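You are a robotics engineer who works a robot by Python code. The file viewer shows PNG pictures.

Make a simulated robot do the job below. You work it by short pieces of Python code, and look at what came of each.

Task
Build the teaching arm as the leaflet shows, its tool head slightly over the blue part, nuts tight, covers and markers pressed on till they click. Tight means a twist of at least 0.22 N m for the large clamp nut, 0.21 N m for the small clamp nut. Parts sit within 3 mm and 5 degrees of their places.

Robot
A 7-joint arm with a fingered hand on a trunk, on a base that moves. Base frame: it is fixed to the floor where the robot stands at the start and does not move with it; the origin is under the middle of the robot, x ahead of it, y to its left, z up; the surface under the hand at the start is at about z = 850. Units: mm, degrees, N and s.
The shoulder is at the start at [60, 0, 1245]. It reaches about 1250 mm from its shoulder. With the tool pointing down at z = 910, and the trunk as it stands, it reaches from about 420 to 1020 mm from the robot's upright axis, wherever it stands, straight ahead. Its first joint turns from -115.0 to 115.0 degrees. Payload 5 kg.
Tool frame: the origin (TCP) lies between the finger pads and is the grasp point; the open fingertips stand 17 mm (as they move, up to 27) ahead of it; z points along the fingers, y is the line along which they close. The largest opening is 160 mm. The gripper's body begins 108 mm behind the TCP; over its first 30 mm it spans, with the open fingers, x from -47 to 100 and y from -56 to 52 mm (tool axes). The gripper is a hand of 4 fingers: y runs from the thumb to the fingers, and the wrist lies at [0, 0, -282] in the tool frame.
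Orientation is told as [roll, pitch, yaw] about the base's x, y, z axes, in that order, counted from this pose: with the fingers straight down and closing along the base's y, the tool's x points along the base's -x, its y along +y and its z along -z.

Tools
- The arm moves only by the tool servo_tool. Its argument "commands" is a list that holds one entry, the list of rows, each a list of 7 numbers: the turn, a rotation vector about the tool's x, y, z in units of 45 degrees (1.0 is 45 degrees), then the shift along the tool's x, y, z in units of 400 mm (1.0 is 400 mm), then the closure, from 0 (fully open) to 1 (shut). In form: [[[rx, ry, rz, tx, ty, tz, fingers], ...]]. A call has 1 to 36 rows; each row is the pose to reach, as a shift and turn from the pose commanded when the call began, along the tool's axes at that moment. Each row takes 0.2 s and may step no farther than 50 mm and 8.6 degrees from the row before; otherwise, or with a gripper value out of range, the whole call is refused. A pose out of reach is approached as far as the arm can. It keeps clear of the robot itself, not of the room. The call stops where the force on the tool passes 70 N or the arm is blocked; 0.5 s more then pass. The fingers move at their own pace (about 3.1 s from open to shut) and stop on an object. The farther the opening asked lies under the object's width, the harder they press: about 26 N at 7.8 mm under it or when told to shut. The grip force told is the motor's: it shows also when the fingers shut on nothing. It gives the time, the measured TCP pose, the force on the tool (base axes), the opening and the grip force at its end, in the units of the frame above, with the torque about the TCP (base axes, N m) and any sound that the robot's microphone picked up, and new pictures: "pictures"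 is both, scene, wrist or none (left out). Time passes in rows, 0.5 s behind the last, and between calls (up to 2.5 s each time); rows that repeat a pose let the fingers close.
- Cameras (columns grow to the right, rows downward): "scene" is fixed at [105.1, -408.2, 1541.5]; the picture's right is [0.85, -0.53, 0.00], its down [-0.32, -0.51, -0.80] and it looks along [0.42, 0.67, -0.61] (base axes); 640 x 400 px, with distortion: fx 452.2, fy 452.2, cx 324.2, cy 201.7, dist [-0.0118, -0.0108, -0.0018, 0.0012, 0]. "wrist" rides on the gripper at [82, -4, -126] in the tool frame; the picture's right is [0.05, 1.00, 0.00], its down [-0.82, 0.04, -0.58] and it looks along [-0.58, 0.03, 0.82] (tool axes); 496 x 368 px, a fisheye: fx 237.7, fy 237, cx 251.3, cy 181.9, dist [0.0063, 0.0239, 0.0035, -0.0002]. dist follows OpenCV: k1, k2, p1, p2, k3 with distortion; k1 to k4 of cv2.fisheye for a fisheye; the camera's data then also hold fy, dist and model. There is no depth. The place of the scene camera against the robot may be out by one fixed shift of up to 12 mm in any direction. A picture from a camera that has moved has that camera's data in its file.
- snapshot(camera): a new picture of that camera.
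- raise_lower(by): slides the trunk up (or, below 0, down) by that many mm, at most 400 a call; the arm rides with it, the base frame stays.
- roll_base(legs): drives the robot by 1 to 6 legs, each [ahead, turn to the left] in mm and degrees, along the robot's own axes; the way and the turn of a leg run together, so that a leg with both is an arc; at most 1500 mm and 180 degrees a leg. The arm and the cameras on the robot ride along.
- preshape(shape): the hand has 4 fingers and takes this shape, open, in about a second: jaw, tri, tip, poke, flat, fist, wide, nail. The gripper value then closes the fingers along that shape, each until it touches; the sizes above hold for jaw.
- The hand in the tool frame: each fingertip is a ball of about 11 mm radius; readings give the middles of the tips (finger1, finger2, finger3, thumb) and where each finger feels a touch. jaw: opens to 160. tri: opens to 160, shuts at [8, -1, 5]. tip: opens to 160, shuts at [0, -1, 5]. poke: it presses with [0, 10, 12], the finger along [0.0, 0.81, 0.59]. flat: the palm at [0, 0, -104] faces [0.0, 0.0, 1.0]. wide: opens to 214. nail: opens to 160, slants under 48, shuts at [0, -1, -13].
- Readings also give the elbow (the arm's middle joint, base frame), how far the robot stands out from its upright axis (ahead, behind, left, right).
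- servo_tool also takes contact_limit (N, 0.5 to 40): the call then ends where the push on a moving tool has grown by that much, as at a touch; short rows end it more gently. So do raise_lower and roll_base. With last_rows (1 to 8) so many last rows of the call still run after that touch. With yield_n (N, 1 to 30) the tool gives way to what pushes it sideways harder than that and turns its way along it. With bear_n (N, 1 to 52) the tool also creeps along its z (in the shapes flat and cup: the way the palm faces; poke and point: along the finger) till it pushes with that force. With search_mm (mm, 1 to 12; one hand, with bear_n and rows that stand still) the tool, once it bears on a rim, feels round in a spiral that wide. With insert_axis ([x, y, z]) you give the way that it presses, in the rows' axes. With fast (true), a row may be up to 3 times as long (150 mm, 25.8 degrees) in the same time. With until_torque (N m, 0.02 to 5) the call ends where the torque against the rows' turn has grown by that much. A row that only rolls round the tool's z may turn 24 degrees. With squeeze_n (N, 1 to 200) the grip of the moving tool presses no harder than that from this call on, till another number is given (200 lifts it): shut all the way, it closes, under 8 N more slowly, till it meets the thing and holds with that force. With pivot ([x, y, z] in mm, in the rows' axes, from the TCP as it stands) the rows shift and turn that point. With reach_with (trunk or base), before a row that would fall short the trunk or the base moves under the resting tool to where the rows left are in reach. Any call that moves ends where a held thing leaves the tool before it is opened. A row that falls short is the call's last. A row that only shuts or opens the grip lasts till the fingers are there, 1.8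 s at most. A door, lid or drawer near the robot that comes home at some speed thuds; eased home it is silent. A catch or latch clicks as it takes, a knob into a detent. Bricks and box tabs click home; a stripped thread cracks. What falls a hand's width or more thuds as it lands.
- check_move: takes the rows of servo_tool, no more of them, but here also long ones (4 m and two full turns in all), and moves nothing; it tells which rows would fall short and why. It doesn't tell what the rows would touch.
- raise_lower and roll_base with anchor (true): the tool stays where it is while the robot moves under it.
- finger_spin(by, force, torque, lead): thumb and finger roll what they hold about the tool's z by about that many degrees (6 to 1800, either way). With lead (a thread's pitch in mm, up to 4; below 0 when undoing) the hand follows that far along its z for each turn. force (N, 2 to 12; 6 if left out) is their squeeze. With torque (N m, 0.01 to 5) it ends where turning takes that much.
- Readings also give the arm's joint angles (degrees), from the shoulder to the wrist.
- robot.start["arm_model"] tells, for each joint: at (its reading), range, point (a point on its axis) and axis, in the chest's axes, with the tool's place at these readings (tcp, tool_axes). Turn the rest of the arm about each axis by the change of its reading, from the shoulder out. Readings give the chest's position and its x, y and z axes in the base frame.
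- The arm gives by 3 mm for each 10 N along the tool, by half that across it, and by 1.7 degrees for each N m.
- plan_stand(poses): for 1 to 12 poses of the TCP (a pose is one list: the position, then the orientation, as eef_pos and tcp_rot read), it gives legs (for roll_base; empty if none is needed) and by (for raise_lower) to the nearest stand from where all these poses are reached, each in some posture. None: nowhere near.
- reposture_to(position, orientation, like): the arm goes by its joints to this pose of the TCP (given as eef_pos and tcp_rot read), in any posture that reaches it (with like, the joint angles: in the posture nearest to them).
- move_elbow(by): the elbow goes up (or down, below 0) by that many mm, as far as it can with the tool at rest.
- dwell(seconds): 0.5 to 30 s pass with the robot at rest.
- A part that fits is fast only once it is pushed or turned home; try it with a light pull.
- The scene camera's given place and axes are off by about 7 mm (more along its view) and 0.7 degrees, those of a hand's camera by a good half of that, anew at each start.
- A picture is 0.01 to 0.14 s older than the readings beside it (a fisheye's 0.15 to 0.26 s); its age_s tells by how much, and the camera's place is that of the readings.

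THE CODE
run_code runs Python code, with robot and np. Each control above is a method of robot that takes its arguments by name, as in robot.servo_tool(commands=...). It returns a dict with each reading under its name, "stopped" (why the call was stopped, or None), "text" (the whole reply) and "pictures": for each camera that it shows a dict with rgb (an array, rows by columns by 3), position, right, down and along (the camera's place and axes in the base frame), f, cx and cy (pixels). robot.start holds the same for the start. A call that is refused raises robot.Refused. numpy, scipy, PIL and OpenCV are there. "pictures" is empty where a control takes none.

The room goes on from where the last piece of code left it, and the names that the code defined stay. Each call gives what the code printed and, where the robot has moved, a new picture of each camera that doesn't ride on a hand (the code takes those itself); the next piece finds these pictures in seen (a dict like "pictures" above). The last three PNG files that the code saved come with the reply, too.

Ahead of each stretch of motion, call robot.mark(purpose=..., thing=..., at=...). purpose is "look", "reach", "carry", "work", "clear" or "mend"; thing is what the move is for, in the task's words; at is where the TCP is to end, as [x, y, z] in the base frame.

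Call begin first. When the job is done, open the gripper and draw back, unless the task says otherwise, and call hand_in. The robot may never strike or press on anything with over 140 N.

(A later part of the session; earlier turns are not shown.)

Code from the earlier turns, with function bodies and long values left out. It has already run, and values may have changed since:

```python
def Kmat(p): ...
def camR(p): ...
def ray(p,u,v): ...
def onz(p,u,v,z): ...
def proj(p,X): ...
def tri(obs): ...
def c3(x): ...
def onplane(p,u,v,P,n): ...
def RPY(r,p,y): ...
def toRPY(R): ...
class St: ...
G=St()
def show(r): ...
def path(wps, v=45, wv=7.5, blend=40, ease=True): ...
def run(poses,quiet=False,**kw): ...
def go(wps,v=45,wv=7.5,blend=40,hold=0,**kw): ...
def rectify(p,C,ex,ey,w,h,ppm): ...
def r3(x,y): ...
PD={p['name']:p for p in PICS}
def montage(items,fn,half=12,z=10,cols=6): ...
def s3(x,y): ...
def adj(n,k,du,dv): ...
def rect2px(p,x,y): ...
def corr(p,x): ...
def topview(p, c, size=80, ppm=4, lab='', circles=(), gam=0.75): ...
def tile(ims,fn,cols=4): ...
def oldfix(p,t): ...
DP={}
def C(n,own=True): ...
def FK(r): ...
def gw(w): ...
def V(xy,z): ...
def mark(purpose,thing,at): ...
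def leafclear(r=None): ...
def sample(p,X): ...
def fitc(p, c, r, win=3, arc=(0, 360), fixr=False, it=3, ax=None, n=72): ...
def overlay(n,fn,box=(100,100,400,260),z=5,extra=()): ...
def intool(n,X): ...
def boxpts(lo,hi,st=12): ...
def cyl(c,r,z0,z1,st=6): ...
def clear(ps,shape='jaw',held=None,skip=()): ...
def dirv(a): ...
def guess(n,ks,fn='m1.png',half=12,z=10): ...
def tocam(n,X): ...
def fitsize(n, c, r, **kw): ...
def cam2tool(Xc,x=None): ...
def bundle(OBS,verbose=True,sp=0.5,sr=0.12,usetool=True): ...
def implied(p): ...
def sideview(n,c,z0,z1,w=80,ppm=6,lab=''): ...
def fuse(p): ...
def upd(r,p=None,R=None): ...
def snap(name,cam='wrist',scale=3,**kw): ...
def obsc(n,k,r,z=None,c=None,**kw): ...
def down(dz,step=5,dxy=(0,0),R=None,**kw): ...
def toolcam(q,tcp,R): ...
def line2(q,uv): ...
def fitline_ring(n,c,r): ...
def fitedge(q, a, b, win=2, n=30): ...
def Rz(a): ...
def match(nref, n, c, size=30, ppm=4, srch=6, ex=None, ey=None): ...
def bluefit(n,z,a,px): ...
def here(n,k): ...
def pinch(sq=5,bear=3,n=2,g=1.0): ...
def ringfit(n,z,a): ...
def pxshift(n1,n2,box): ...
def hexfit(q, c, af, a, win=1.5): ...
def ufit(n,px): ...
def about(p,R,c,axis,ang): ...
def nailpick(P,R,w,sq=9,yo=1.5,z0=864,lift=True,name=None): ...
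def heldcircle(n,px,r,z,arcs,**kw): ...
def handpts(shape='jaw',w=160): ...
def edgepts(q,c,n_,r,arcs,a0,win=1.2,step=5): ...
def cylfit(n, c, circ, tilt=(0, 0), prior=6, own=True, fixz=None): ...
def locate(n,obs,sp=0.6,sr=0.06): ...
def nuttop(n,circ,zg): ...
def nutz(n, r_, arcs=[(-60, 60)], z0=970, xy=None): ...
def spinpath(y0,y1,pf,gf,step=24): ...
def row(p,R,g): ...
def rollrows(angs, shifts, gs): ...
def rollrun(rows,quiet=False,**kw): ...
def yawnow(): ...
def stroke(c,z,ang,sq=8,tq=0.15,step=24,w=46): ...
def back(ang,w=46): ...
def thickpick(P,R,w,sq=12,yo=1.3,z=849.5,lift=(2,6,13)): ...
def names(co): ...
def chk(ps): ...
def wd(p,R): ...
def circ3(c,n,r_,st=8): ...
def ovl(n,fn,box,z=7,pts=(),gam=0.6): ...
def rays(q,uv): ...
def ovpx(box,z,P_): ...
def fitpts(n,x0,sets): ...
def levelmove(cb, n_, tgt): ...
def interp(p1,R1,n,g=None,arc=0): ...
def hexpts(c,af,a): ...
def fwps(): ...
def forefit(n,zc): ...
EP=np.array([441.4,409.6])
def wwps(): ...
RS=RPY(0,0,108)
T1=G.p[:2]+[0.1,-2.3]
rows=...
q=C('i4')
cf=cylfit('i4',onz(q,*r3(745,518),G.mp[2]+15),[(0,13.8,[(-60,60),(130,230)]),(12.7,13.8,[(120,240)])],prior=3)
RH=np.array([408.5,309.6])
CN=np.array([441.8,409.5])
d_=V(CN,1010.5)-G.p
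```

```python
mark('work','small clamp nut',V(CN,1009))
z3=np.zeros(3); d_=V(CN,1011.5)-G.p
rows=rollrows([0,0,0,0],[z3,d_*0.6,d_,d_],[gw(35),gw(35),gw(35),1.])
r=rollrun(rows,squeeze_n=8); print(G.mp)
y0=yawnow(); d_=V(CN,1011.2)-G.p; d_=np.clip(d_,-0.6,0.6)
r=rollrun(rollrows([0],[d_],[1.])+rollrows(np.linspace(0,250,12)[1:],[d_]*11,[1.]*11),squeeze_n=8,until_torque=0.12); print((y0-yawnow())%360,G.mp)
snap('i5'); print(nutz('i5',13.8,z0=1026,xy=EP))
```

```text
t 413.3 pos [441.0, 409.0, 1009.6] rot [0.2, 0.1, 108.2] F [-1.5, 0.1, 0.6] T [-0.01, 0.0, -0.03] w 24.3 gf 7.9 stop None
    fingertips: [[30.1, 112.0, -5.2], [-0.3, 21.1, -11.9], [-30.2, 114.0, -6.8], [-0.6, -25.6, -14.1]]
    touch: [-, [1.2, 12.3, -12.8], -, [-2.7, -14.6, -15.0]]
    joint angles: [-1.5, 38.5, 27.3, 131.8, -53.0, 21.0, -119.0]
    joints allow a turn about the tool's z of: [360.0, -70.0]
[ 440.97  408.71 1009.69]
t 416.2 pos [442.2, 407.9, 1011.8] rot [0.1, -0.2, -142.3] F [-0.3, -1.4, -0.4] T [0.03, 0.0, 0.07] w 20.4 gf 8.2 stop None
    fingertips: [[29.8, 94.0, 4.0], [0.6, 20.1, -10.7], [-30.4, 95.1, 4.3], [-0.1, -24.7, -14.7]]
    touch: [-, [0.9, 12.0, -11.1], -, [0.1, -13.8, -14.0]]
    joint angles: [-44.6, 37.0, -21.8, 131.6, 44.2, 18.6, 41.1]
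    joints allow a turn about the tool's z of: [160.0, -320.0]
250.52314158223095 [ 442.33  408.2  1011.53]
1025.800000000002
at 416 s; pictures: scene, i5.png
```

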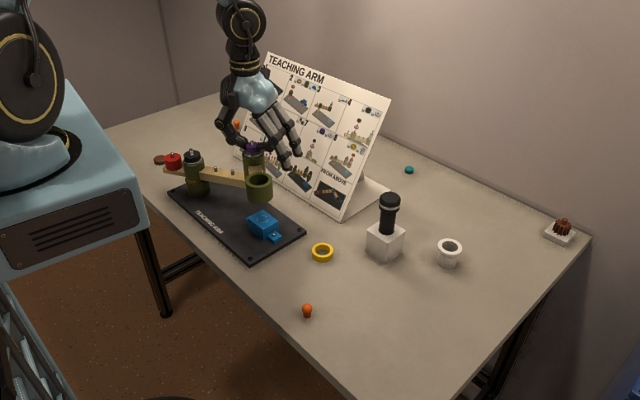

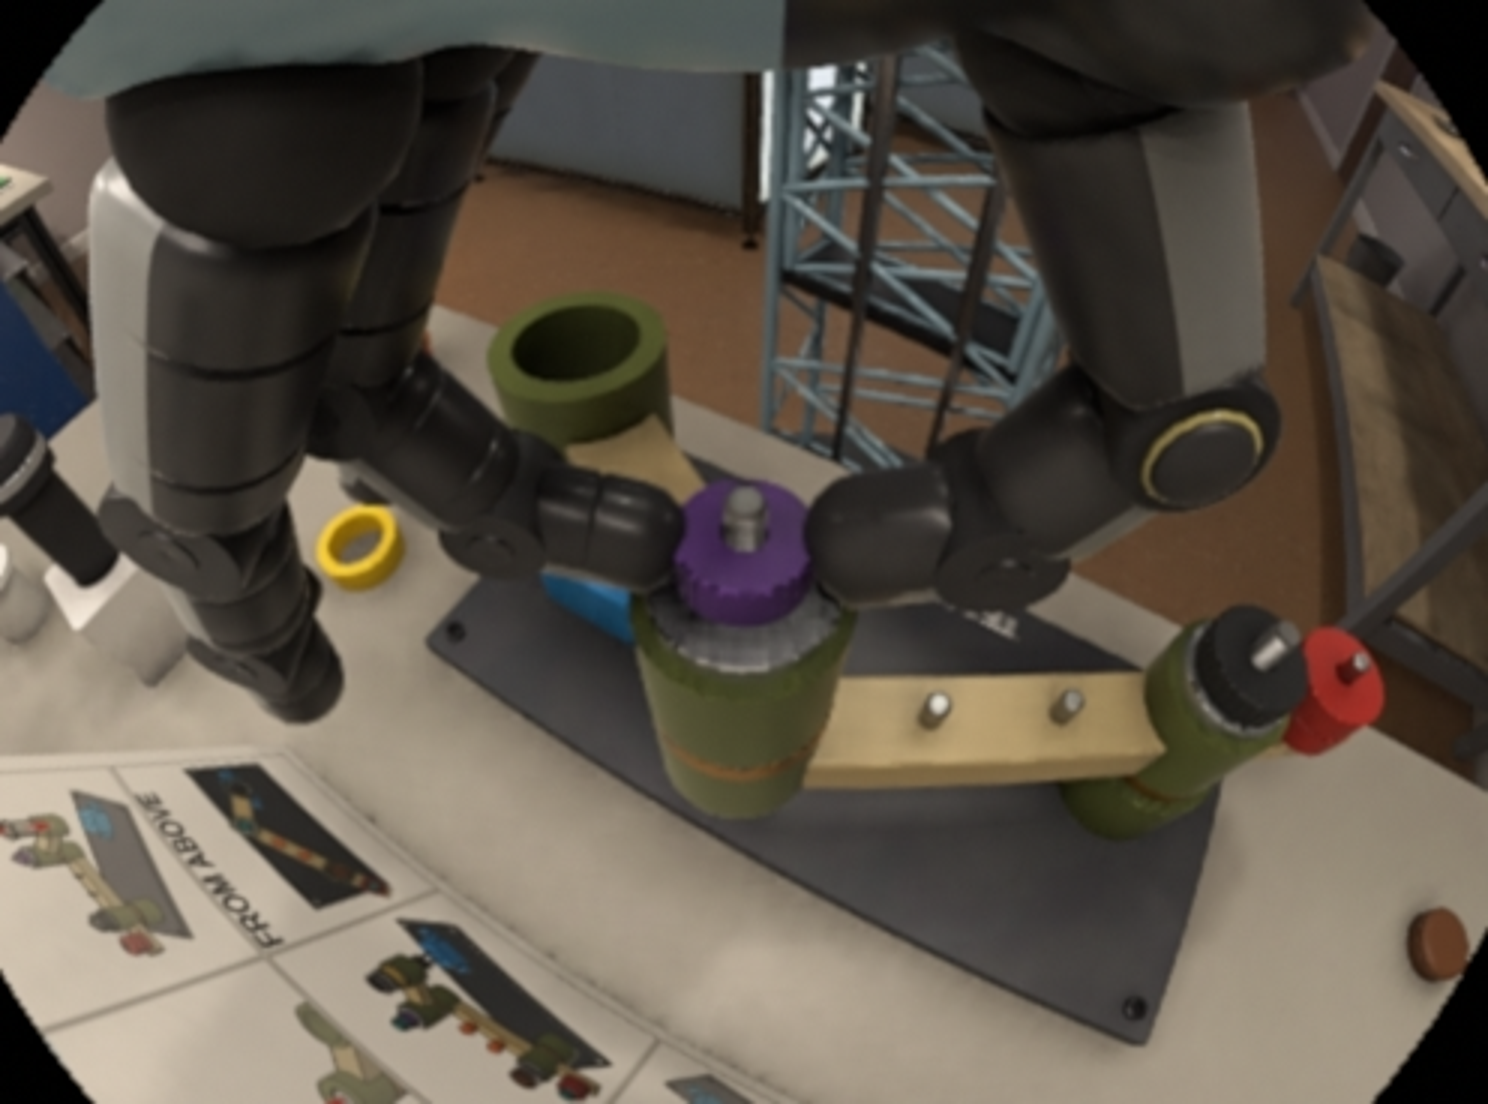

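```python
def cycle(z,sq=8,tq=0.12,ytop=108):
    ang=(ytop-yawnow())%360; back(ang,w=35)
    return stroke(CN,z,250,sq=sq,tq=tq,step=23,w=35)
for i_,z_ in enumerate((1010.6,1010.2,1010.0)):
    r,tn=cycle(z_); snap('i6',scale=3 if i_==2 else 0); print('nut top',nutz('i6',13.8,z0=1024,xy=EP),G.mp)
    if r['stopped']: break
```

```text
t 423.5 pos [443.4, 408.9, 1009.5] rot [-0.1, -0.1, -142.2] F [2.4, 1.2, 0.6] T [0.02, 0.02, 0.02] w 20.8 gf 8.1 stop None
    fingertips: [[29.6, 97.5, 4.4], [0.1, 19.9, -12.3], [-30.2, 95.3, 3.8], [0.5, -24.1, -14.3]]
    touch: [-, [0.2, 11.4, -11.9], -, [0.2, -14.1, -13.5]]
    joint angles: [-44.4, 37.1, -21.6, 131.7, 45.1, 18.4, 40.0]
    joints allow a turn about the tool's z of: [160.0, -320.0]
turned 251.0
nut top 1024.1000000000022 [ 442.9   409.65 1009.52]
t 431.3 pos [444.5, 410.1, 1008.5] rot [0.2, 0.0, -142.1] F [2.9, -2.3, -0.8] T [0.0, 0.03, 0.03] w 21.8 gf 8.5 stop None
    fingertips: [[29.8, 104.3, 1.7], [0.4, 20.6, -12.1], [-29.9, 95.1, 4.3], [0.4, -23.4, -14.5]]
    touch: [-, [0.8, 12.5, -11.3], -, [-1.1, -13.2, -14.1]]
    joint angles: [-44.2, 37.2, -21.1, 131.5, 43.6, 18.1, 41.5]
    joints allow a turn about the tool's z of: [160.0, -320.0]
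turned 251.2
nut top 1023.4000000000019 [ 443.6   410.59 1008.71]
t 438.9 pos [441.9, 407.8, 1011.7] rot [-0.2, -0.2, -142.4] F [-0.3, -1.0, 0.0] T [0.0, -0.01, 0.01] w 20.9 gf 7.9 stop None
    fingertips: [[29.4, 94.1, 4.4], [0.4, 20.3, -12.5], [-30.0, 95.3, 3.9], [-0.4, -22.8, -14.5]]
    touch: [-, [-0.1, 12.1, -10.2], -, [1.1, -13.9, -10.1]]
    joint angles: [-44.4, 36.8, -21.5, 131.7, 43.9, 18.6, 41.3]
    joints allow a turn about the tool's z of: [160.0, -320.0]
turned 251.4
nut top 1024.700000000002 [ 441.88  409.17 1012.03]
at 439 s; pictures: scene, i6.png
```

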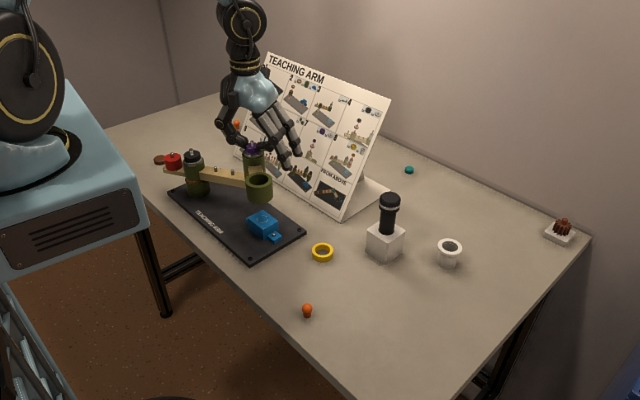

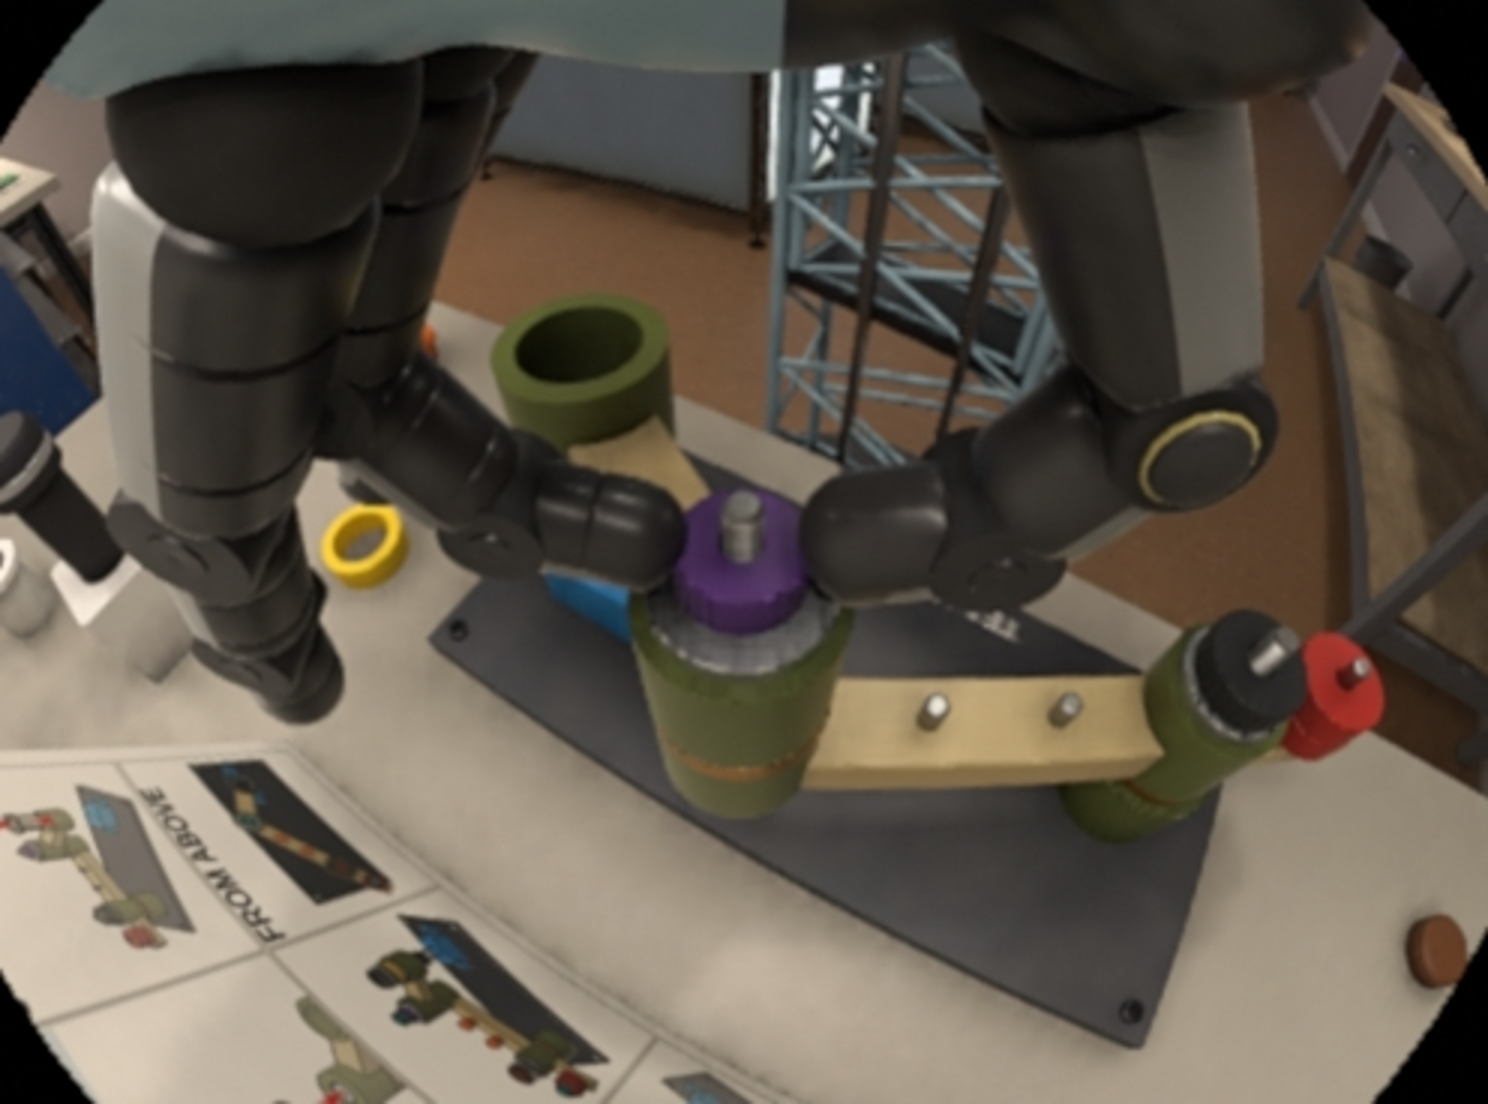

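```python
def nuth(n,px):
    locate(n,{'estud':px}) if False else None
for i_,z_ in enumerate((1009.3,1009.0,1009.0)):
    r,tn=cycle(z_); snap('i7',scale=3); print('nut top',nutz('i7',13.8,z0=1022,xy=EP),G.mp)
    if r['stopped']: break
```

```text
t 446.2 pos [443.1, 409.8, 1009.3] rot [0.0, 0.1, -141.8] F [-0.9, -2.0, 0.0] T [0.01, 0.03, 0.01] w 21.3 gf 8.5 stop None
    fingertips: [[30.0, 98.2, 4.3], [-0.2, 20.9, -12.1], [-29.7, 95.1, 5.1], [0.5, -23.5, -15.8]]
    touch: [-, [-0.6, 13.3, -12.6], -, [1.5, -13.3, -12.3]]
    joint angles: [-43.7, 36.9, -20.7, 131.7, 43.6, 18.0, 41.1]
    joints allow a turn about the tool's z of: [160.0, -320.0]
turned 251.1
nut top 1022.5000000000022 [ 442.3   409.98 1009.18]
t 454.0 pos [442.7, 408.7, 1010.3] rot [-0.2, -0.3, -141.8] F [0.8, -1.7, 0.5] T [0.03, 0.01, 0.02] w 20.6 gf 8.3 stop None
    fingertips: [[29.9, 102.9, 1.5], [0.8, 20.7, -11.2], [-29.1, 101.6, 2.0], [-0.6, -23.1, -14.0]]
    touch: [-, [0.6, 13.0, -11.2], -, [-0.9, -13.3, -10.5]]
    joint angles: [-43.1, 36.9, -20.0, 131.5, 42.0, 18.1, 42.7]
    joints allow a turn about the tool's z of: [160.0, -320.0]
turned 251.0
nut top 1022.3000000000021 [ 442.67  410.23 1010.05]
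t 461.4 pos [442.4, 408.6, 1009.7] rot [-0.1, 0.0, -141.8] F [2.0, -0.2, 1.9] T [0.06, 0.07, 0.08] w 20.7 gf 8.1 stop None
    fingertips: [[30.1, 106.3, 0.1], [-0.6, 20.0, -11.4], [-29.5, 94.4, 4.3], [-0.5, -22.8, -15.4]]
    touch: [-, [0.4, 11.9, -11.4], -, [1.4, -13.5, -10.9]]
    joint angles: [-43.3, 37.0, -20.3, 131.7, 43.4, 17.8, 41.2]
    joints allow a turn about the tool's z of: [160.0, -320.0]
turned 250.7
nut top 1024.1000000000026 [ 442.33  409.25 1009.73]
at 461 s; pictures: scene, i7.png
```

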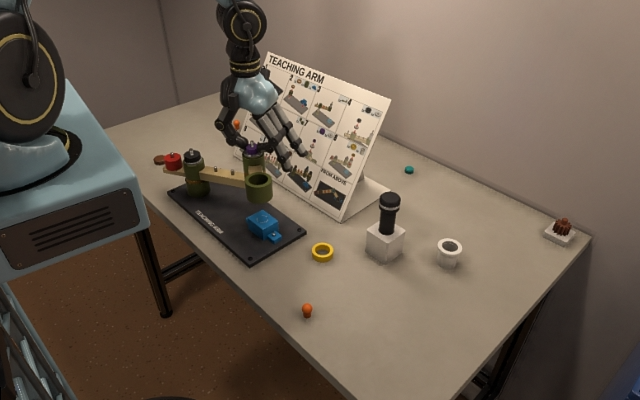

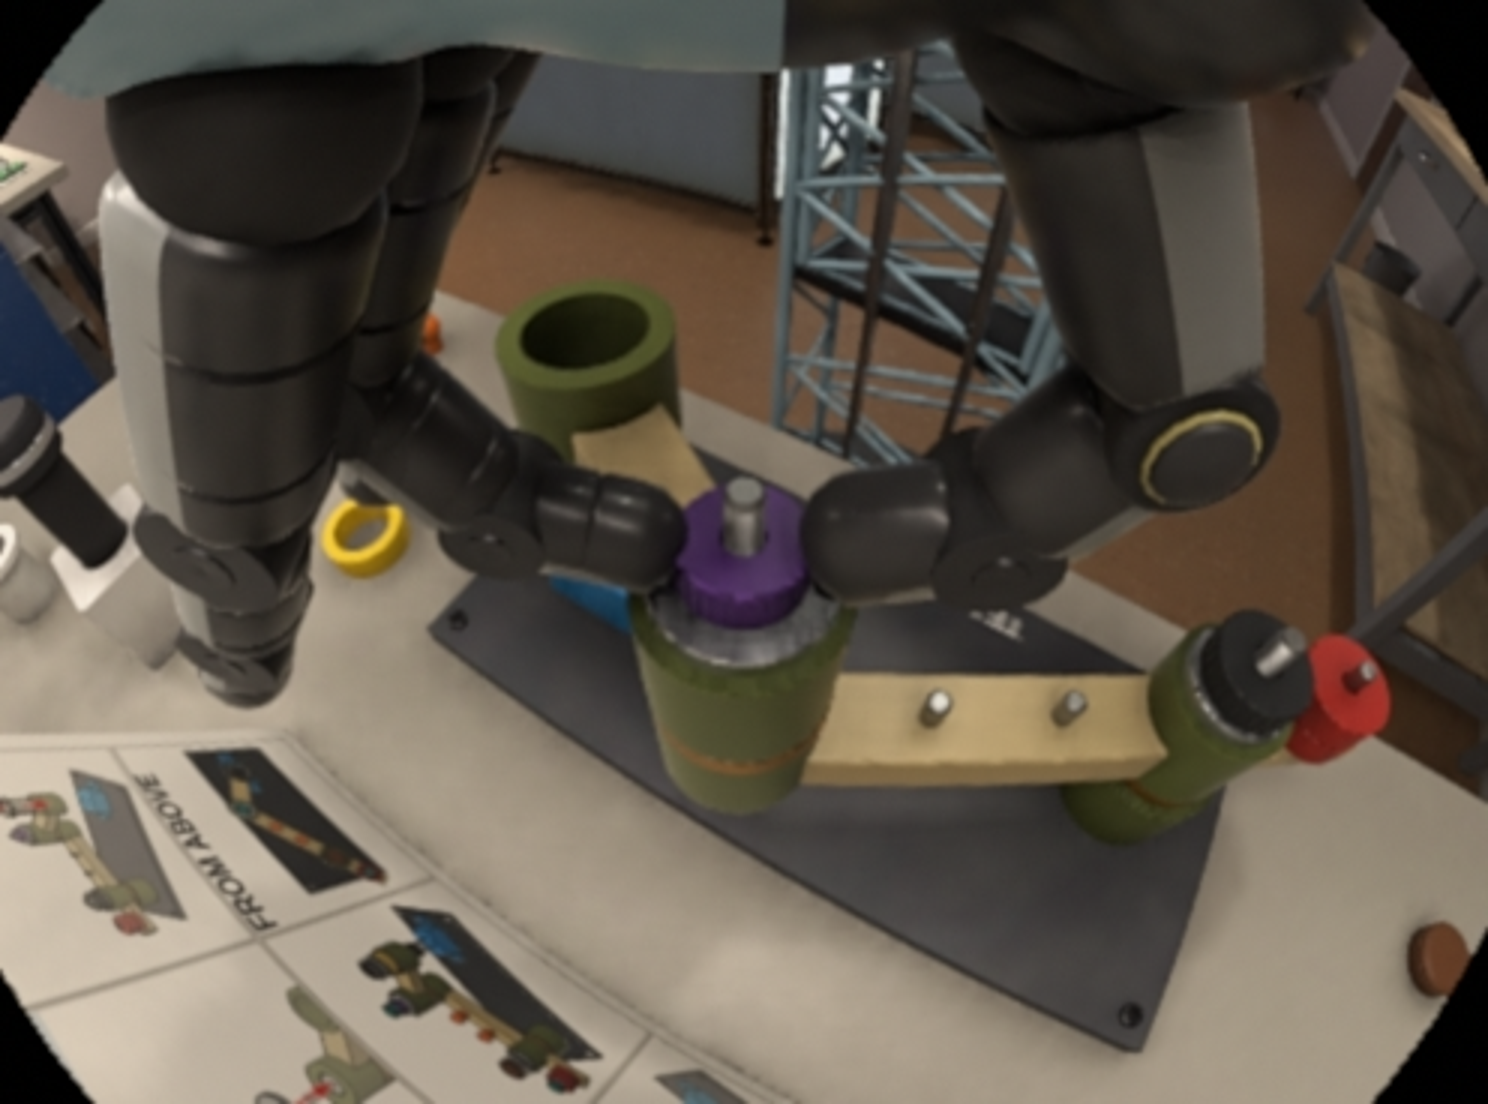

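```python
for n_,o_ in {'i5':{'estud':(745,499),'sc2':(1134,1007),'sc3':(455,631),'pinB':(938,704),'pinA':(1072,700)},'i6':{'estud':(743,505),'sc2':(1131,1012),'sc3':(458,629),'pinB':(936,706),'pinA':(1070,704)},'i7':{'estud':(745,492),'sc2':(1129,1015),'sc3':(458,619),'pinB':(939,701),'pinA':(1074,701)}}.items():
    locate(n_,{k:r3(*v) for k,v in o_.items()}); q=C(n_)
    sx=onz(q,*r3(*o_['estud']),1034.5)
    a_=toRPY(PD[n_]['R'])[2]
    print(n_,sx,'top',nutz(n_,13.8,arcs=[(-50,-20),(20,50)],z0=1023,xy=sx[:2]),'near bottom',nutz(n_,13.8,arcs=[(130,230)],z0=1008,xy=sx[:2]), 'round',fitc(q,V(RH,1003),20,win=3)[0])
tile([sideview(n_,V(EP,1015),990,1045,w=56,ppm=9) for n_ in ['i5','i6','i7']],'sv.png')
```

```text
DP [-0.86 -0.18  2.44 -0.02  0.09 -1.2 ] {'estud': np.float64(1.4), 'sc2': np.float64(1.2), 'sc3': np.float64(3.4), 'pinB': np.float64(0.9), 'pinA': np.float64(0.8)}
i5 [ 441.07  408.79 1034.5 ] top 1024.7000000000025 near bottom 1012.8000000000031 round [ 407.23  312.74 1003.  ]
DP [-0.68  0.01  2.63 -0.02  0.11 -1.23] {'estud': np.float64(1.0), 'sc2': np.float64(1.7), 'sc3': np.float64(5.1), 'pinB': np.float64(0.6), 'pinA': np.float64(0.9)}
i6 [ 441.37  409.01 1034.5 ] top 1024.7000000000025 near bottom 1012.000000000003 round [ 406.47  313.77 1003.  ]
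DP [-0.65 -0.55  2.52 -0.    0.12 -1.52] {'estud': np.float64(1.1), 'sc2': np.float64(2.4), 'sc3': np.float64(5.1), 'pinB': np.float64(0.7), 'pinA': np.float64(0.9)}
i7 [ 441.42  408.99 1034.5 ] top 1023.2000000000021 near bottom 1009.9000000000025 round [ 405.02  312.88 1003.  ]
at 461 s; pictures: sv.png
```

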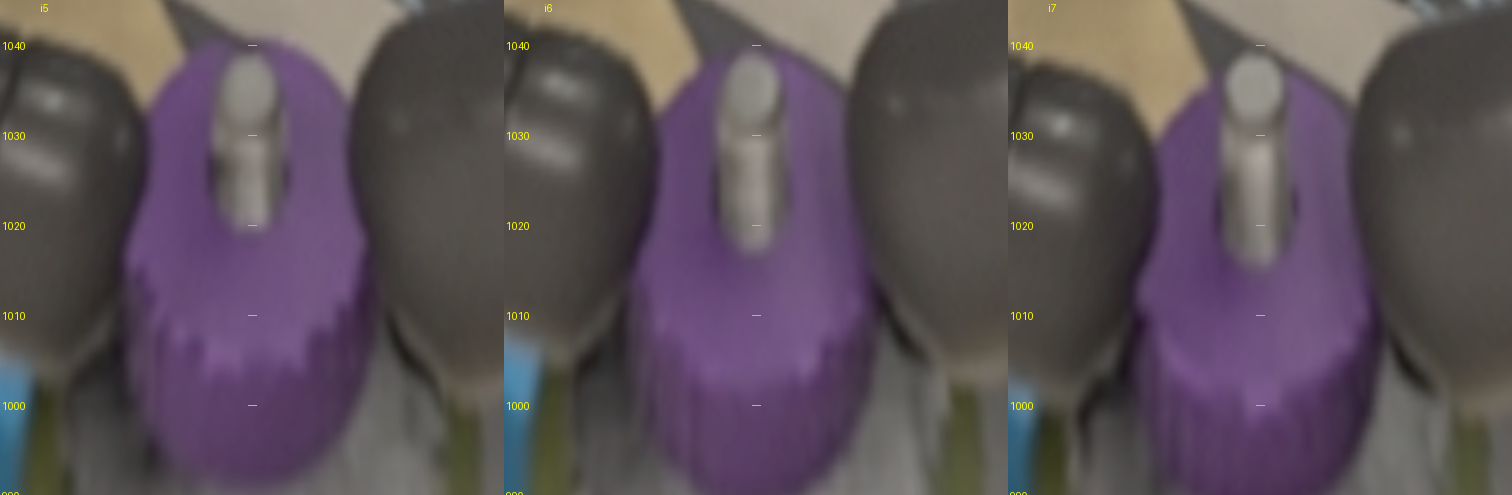

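```python
for i_,z_ in enumerate((1009.0,1009.0)):
    r,tn=cycle(z_); 
    if r['stopped']: break
snap('i8'); print(G.mp)
```

```text
t 469.2 pos [443.9, 410.8, 1010.4] rot [-0.1, 0.0, -142.1] F [1.6, -0.6, 3.1] T [0.0, 0.04, 0.06] w 20.9 gf 7.6 stop None
    fingertips: [[29.8, 104.7, -1.6], [0.2, 20.4, -12.6], [-30.7, 105.8, -1.2], [0.3, -23.6, -13.8]]
    touch: [-, [-0.3, 11.6, -10.2], -, [0.6, -13.8, -10.4]]
    joint angles: [-43.4, 36.8, -20.5, 131.5, 42.8, 18.1, 42.2]
    joints allow a turn about the tool's z of: [160.0, -320.0]
turned 251.0
t 476.6 pos [443.7, 410.2, 1010.0] rot [0.1, -0.2, -142.3] F [0.8, -1.8, 6.4] T [-0.01, 0.03, 0.06] w 21.9 gf 4.7 stop None
    fingertips: [[30.5, 106.9, -2.1], [-0.2, 20.4, -13.7], [-30.1, 107.2, -2.6], [-0.3, -24.7, -14.6]]
    touch: [-, [-1.0, 12.6, -9.0], -, [0.9, -14.6, -10.1]]
    joint angles: [-44.2, 37.0, -21.3, 131.4, 42.9, 18.4, 42.2]
    joints allow a turn about the tool's z of: [160.0, -320.0]
turned 251.0
[ 444.07  409.89 1010.32]
at 477 s; pictures: scene, i8.png
```

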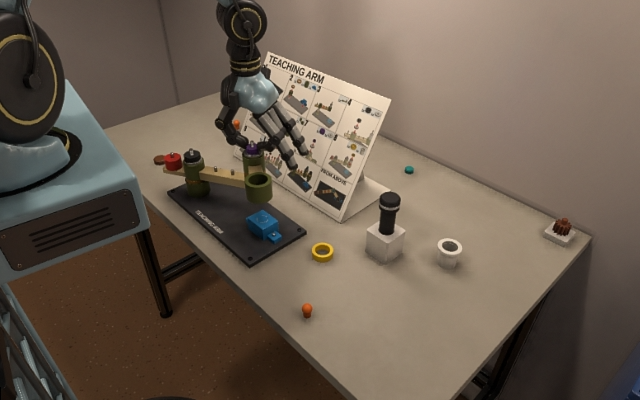

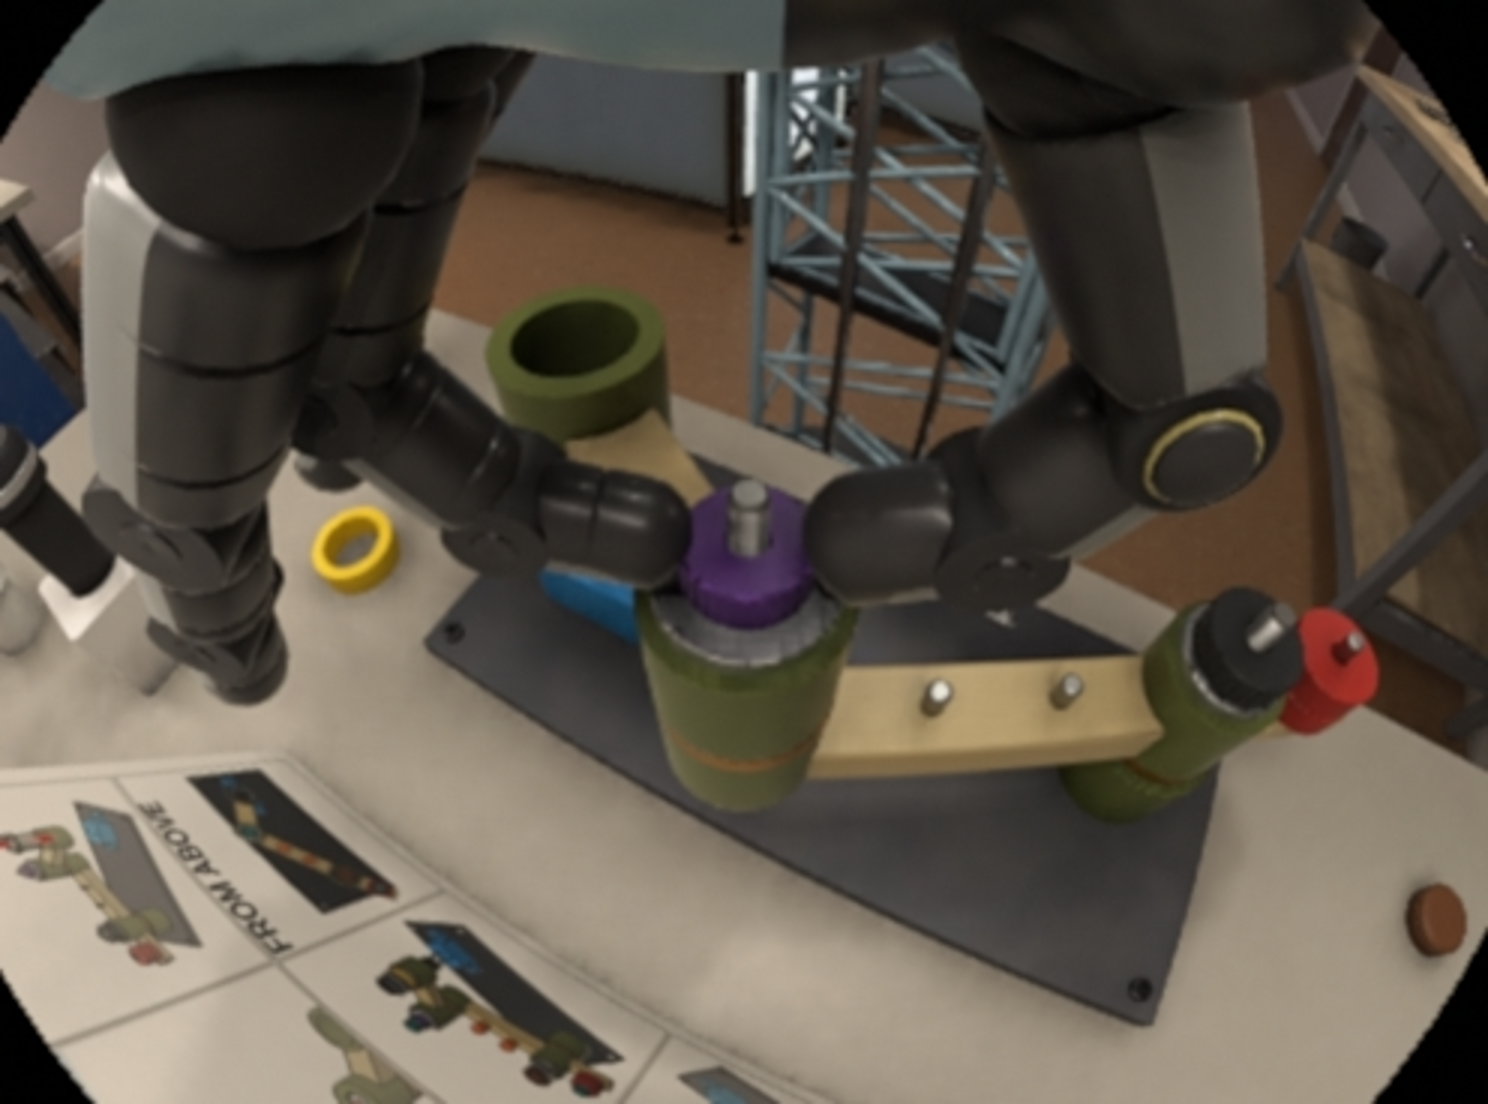

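```python
mark('work','small clamp nut',V(CN,1022.5))
d_=V(CN,1030)-G.p
r=rollrun(rollrows([0,0,0],[z3,d_*0.3,d_],[gw(42)]*3)+rollrows(-np.linspace(0,160,8)[1:],[d_]*7,[gw(42)]*7),quiet=True); print(G.mp,yawnow())
r=robot.preshape(shape='tip'); upd(r); G.g=0; show(r)
RT=RPY(0,0,yawnow())
r=run([(V(CN,1032),RT,gw(36))]*12,quiet=True); show(r)
snap('i9')
```

```text
[ 442.29  408.78 1028.67] 18.64441363068419
t 482.0 pos [442.3, 408.3, 1028.1] rot [-0.2, -0.1, 18.4] F [0.4, 0.2, 0.0] T [0.01, 0.01, -0.03] w 158.9 gf 0.0 stop None
    fingertips: [[30.2, 123.6, -13.0], [0.2, 87.3, 7.5], [-29.6, 123.2, -14.7], [0.2, -91.5, 5.1]]
    joint angles: [-17.2, 32.9, 9.4, 132.1, -19.3, 16.2, -60.2]
t 484.9 pos [440.5, 408.6, 1030.8] rot [0.2, 0.4, 18.3] F [-0.6, 0.4, -0.1] T [0.0, 0.03, -0.02] w 38.1 gf 0.0 stop None
    mean force: [0.04, -0.01, -0.01]
    fingertips: [[30.2, 123.6, -13.0], [0.6, 26.3, 5.9], [-30.5, 122.2, -12.7], [0.3, -33.2, 4.5]]
    joint angles: [-16.1, 32.6, 10.5, 132.1, -18.8, 16.8, -60.9]
    joints allow a turn about the tool's z of: [320.0, -160.0]
at 485 s; pictures: scene, i9.png
```

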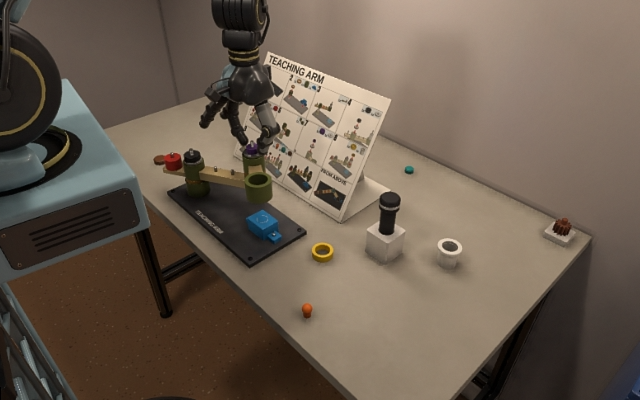

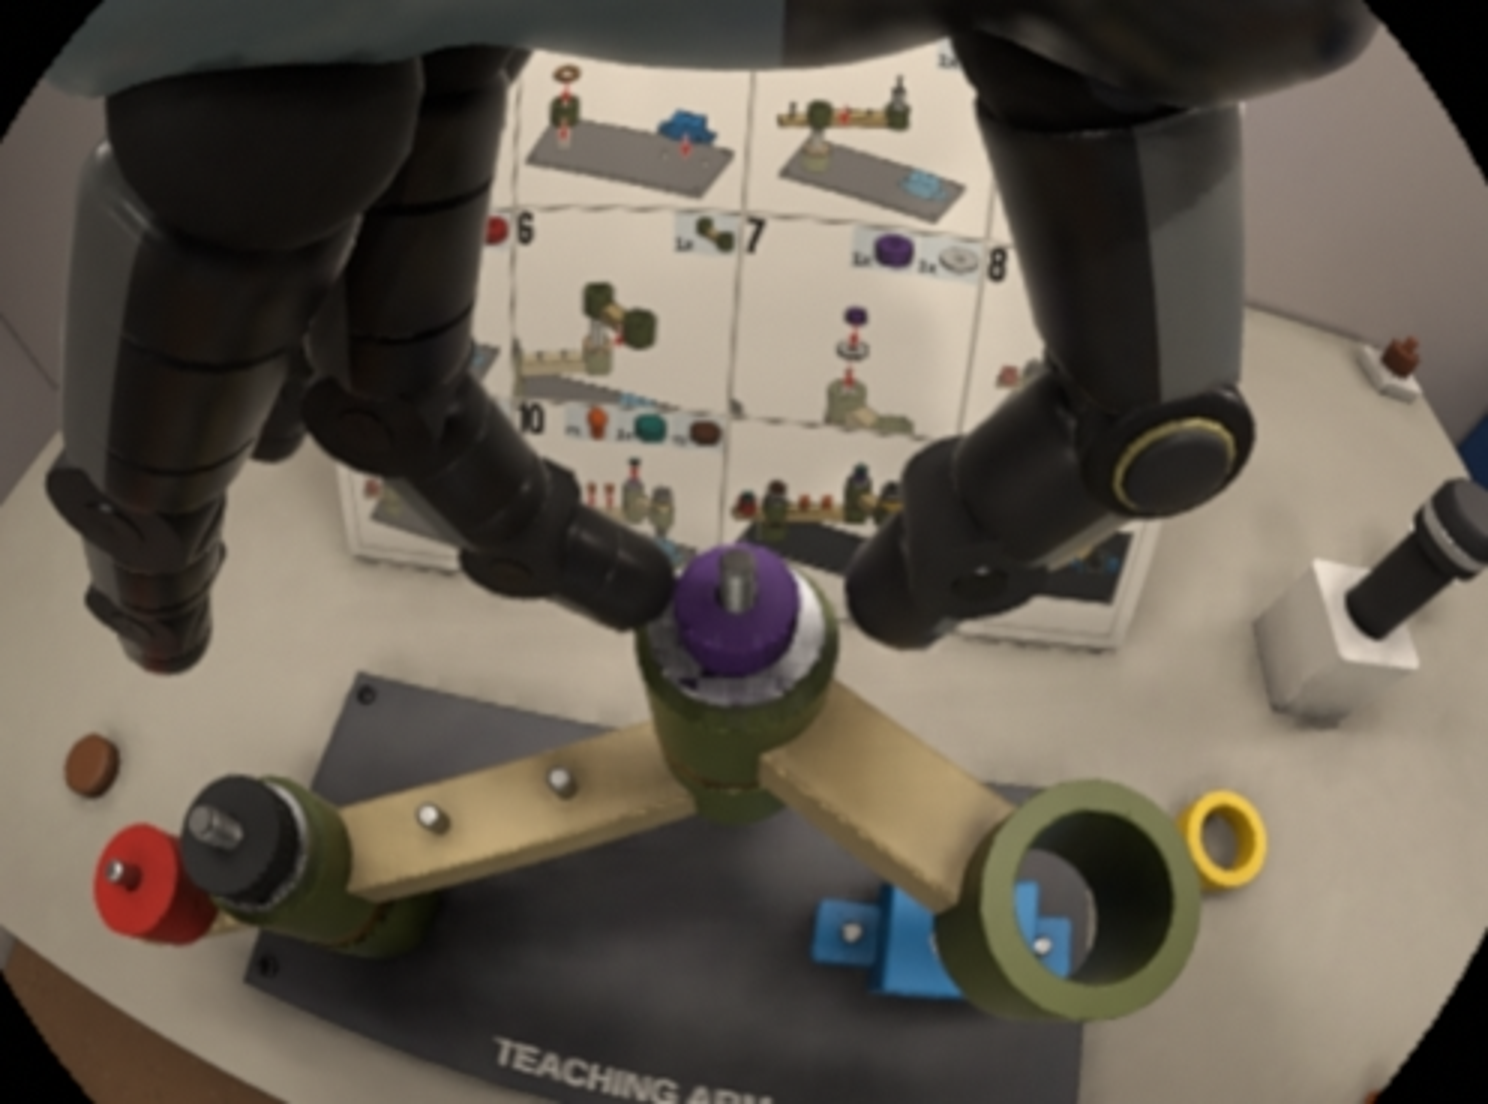

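```python
locate('i9',{'sc1':r3(267,966),'sc2':r3(366,694),'pin1':r3(851,932),'pin2':r3(1042,944),'post':r3(201,821),'tailpin':r3(115,871),'pinA':r3(428,815),'pinB':r3(558,778),'yellow':r3(1228,840)})
q=C('i9'); sx=onz(q,*r3(738,561),1034.5); print(sx,nutz('i9',13.8,z0=1021,xy=sx[:2],arcs=[(-80,-25),(25,80)]),nutz('i9',13.8,arcs=[(130,230)],z0=1008,xy=sx[:2]),fitc(q,V(RH,1003),27.8,win=3),fitc(q,V(RH,1003),20,win=3),G.mp)
TN=V(sx[:2],0)-DP['i9'][:3]*[1,1,0]+RT@np.array([0,1.3,0]); print(TN)
r=run([(V(TN[:2],z),RT,gw(31)) for z in (1029.5,1028,1026.5,1025,1023.5,1022,1020.5,1019)],contact_limit=2); print(G.mp); snap('i10')
```

```text
DP [-0.49  0.24 -0.31  0.02  0.01  0.02] {'sc1': np.float64(0.1), 'sc2': np.float64(0.4), 'pin1': np.float64(0.5), 'pin2': np.float64(0.6), 'post': np.float64(0.5), 'tailpin': np.float64(1.4), 'pinA': np.float64(0.5), 'pinB': np.float64(1.3), 'yellow': np.float64(0.9)}
[ 442.25  409.9  1034.5 ] 1021.7000000000022 1007.900000000002 (array([ 407.61,  310.87, 1003.  ]), 27.99, 0.1) (array([ 407.62,  311.06, 1003.  ]), 20.25, 0.09) [ 440.37  408.93 1031.52]
[442.33 410.89   0.  ]
t 487.2 pos [443.3, 409.4, 1019.4] rot [-0.2, 0.0, 18.5] F [-0.4, -0.3, 0.9] T [0.0, -0.02, 0.01] w 32.5 gf 0.1 stop stopped in row 8: the force on the tool changed by as much as was asked; the commanded pose now lies on the row's line, as far along as the tool got
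    fingertips: [[30.2, 118.4, -10.3], [-0.7, 27.3, 5.2], [-30.5, 122.2, -12.7], [0.4, -29.8, 3.6]]
    touch: [-, [-0.7, 19.3, 13.3], -, [0.5, -19.9, 12.1]]
    joint angles: [-17.9, 34.1, 8.8, 131.7, -19.7, 15.4, -59.6]
    joints allow a turn about the tool's z of: [320.0, -160.0]
    stopped in row 8: the force on the tool changed by as much as was asked; the commanded pose now lies on the row's line, as far along as the tool got
[ 442.99  410.69 1019.95]
at 487 s; pictures: scene, i10.png
```

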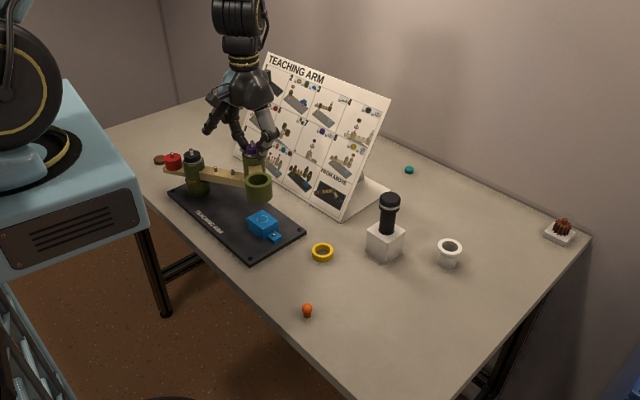

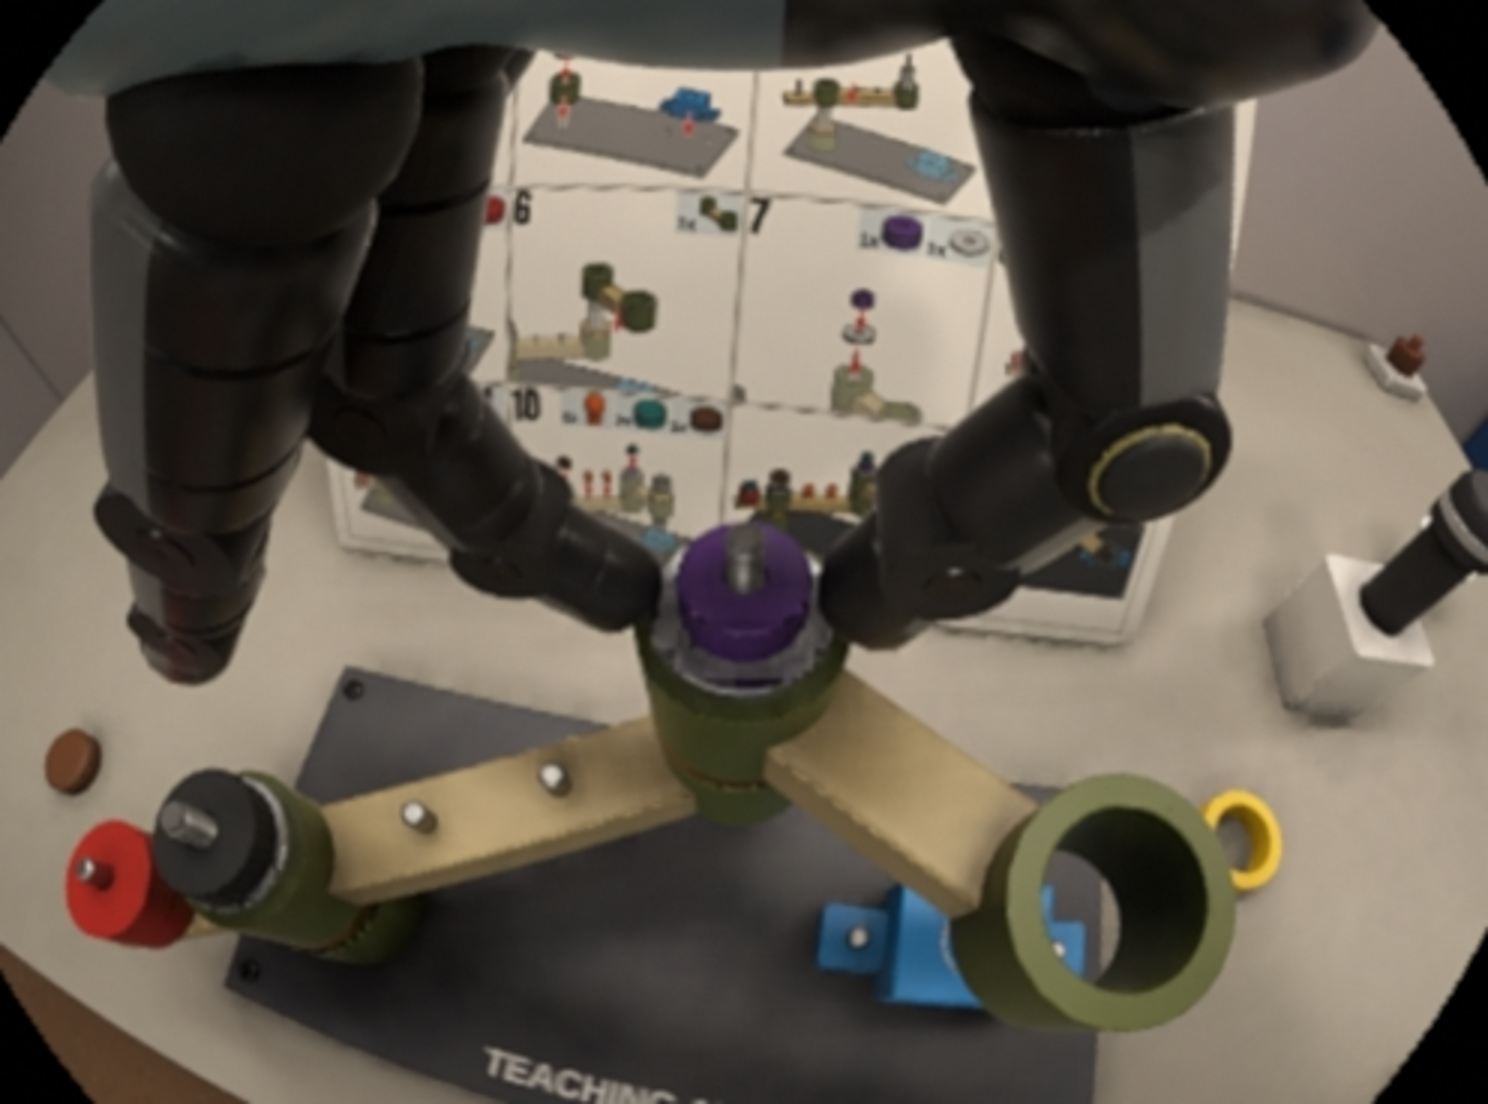

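```python
d_=np.array([-0.3,0,3.6])
r=rollrun(rollrows([0]*5,[d_*0.7,d_,d_,d_,d_],[gw(31),gw(31),1.,1.,1.]),squeeze_n=24); print(G.mp)
```

```text
t 489.4 pos [443.2, 410.1, 1023.1] rot [0.2, 0.0, 18.6] F [0.9, -1.4, 0.9] T [0.2, 0.1, 0.12] w 23.3 gf 24.1 stop None
    mean force: [0.47, -1.48, -0.09]
    fingertips: [[30.1, 102.8, 1.1], [-0.1, 22.4, 6.2], [-29.3, 105.5, 0.4], [0.0, -23.5, 4.2]]
    touch: [-, [-3.0, 18.0, 14.3], -, [-0.2, -14.2, 3.4]]
    joint angles: [-16.9, 33.7, 9.7, 131.9, -19.4, 15.6, -60.3]
    joints allow a turn about the tool's z of: [320.0, -160.0]
[ 442.46  410.99 1023.43]
at 489 s; pictures: scene
```

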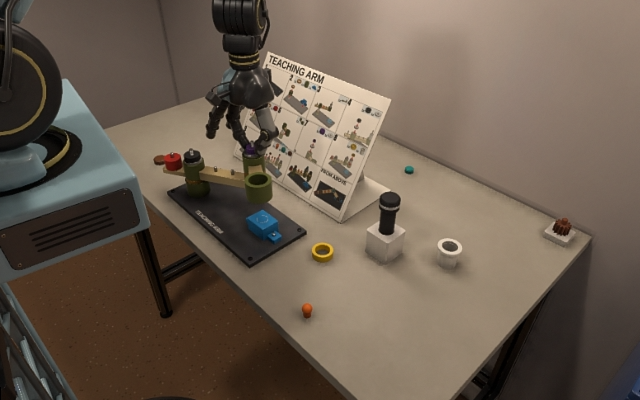

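```python
y0=yawnow(); n_=24
r=rollrun(rollrows(np.arange(1,n_+1)*2.5,[z3]*n_,[1.]*n_),squeeze_n=24,until_torque=0.17); print('turned',(y0-yawnow())%360)
```

```text
t 490.5 pos [443.3, 410.0, 1023.0] rot [0.6, 0.2, 15.5] F [2.4, -2.1, 0.9] T [0.21, 0.06, 0.04] w 23.3 gf 23.6 stop stopped in row 3: the torque grew by the amount asked; the commanded pose is now the measured one
    fingertips: [[29.8, 95.3, 4.5], [-0.1, 22.4, 6.2], [-30.0, 96.1, 3.7], [0.0, -23.5, 4.2]]
    touch: [-, [-3.2, 18.6, 15.0], -, [-0.2, -13.8, 4.4]]
    joint angles: [-16.6, 33.7, 9.7, 131.9, -18.1, 15.6, -58.7]
    joints allow a turn about the tool's z of: [310.0, -160.0]
    stopped in row 3: the torque grew by the amount asked; the commanded pose is now the measured one
turned 3.1300637050922226
at 490 s; pictures: scene
```

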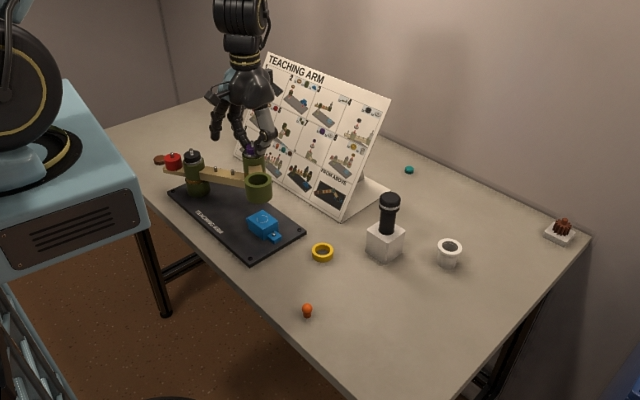

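```python
p0=G.p.copy(); R1=G.R.copy(); xax=R1[:,0]
pa,Ra=about(p0,R1,p0+[0,0,-5],xax,2.6)
if (Ra[:,1][2])<0: pa,Ra=about(p0,R1,p0+[0,0,-5],xax,-2.6)
pa=pa+[0,0,0.6]; print(Ra[:,1],toRPY(Ra))
r=run([(p0,R1,gw(30)),(pa,Ra,gw(30)),(pa,Ra,gw(30)),(pa,Ra,1.),(pa,Ra,1.),(pa,Ra,1.)],squeeze_n=24); print(G.mp); snap('i11')
```

```text
[-0.27  0.96  0.06] [ 3.17  0.21 15.48]
t 493.7 pos [443.0, 410.1, 1023.5] rot [2.9, 0.0, 15.4] F [0.4, -0.7, 1.0] T [0.2, 0.02, 0.04] w 24.6 gf 23.9 stop None
    mean force: [-0.19, 0.16, 0.44]
    fingertips: [[29.8, 103.7, 1.4], [0.5, 21.4, 5.9], [-29.6, 99.9, 2.4], [-0.5, -23.9, 2.8]]
    touch: [-, [-2.8, 17.2, 14.7], -, [-0.9, -15.1, 3.8]]
    joint angles: [-12.3, 33.8, 13.0, 132.3, -17.1, 14.5, -61.1]
    joints allow a turn about the tool's z of: [320.0, -160.0]
[ 442.76  410.99 1024.17]
at 494 s; pictures: scene, i11.png
```

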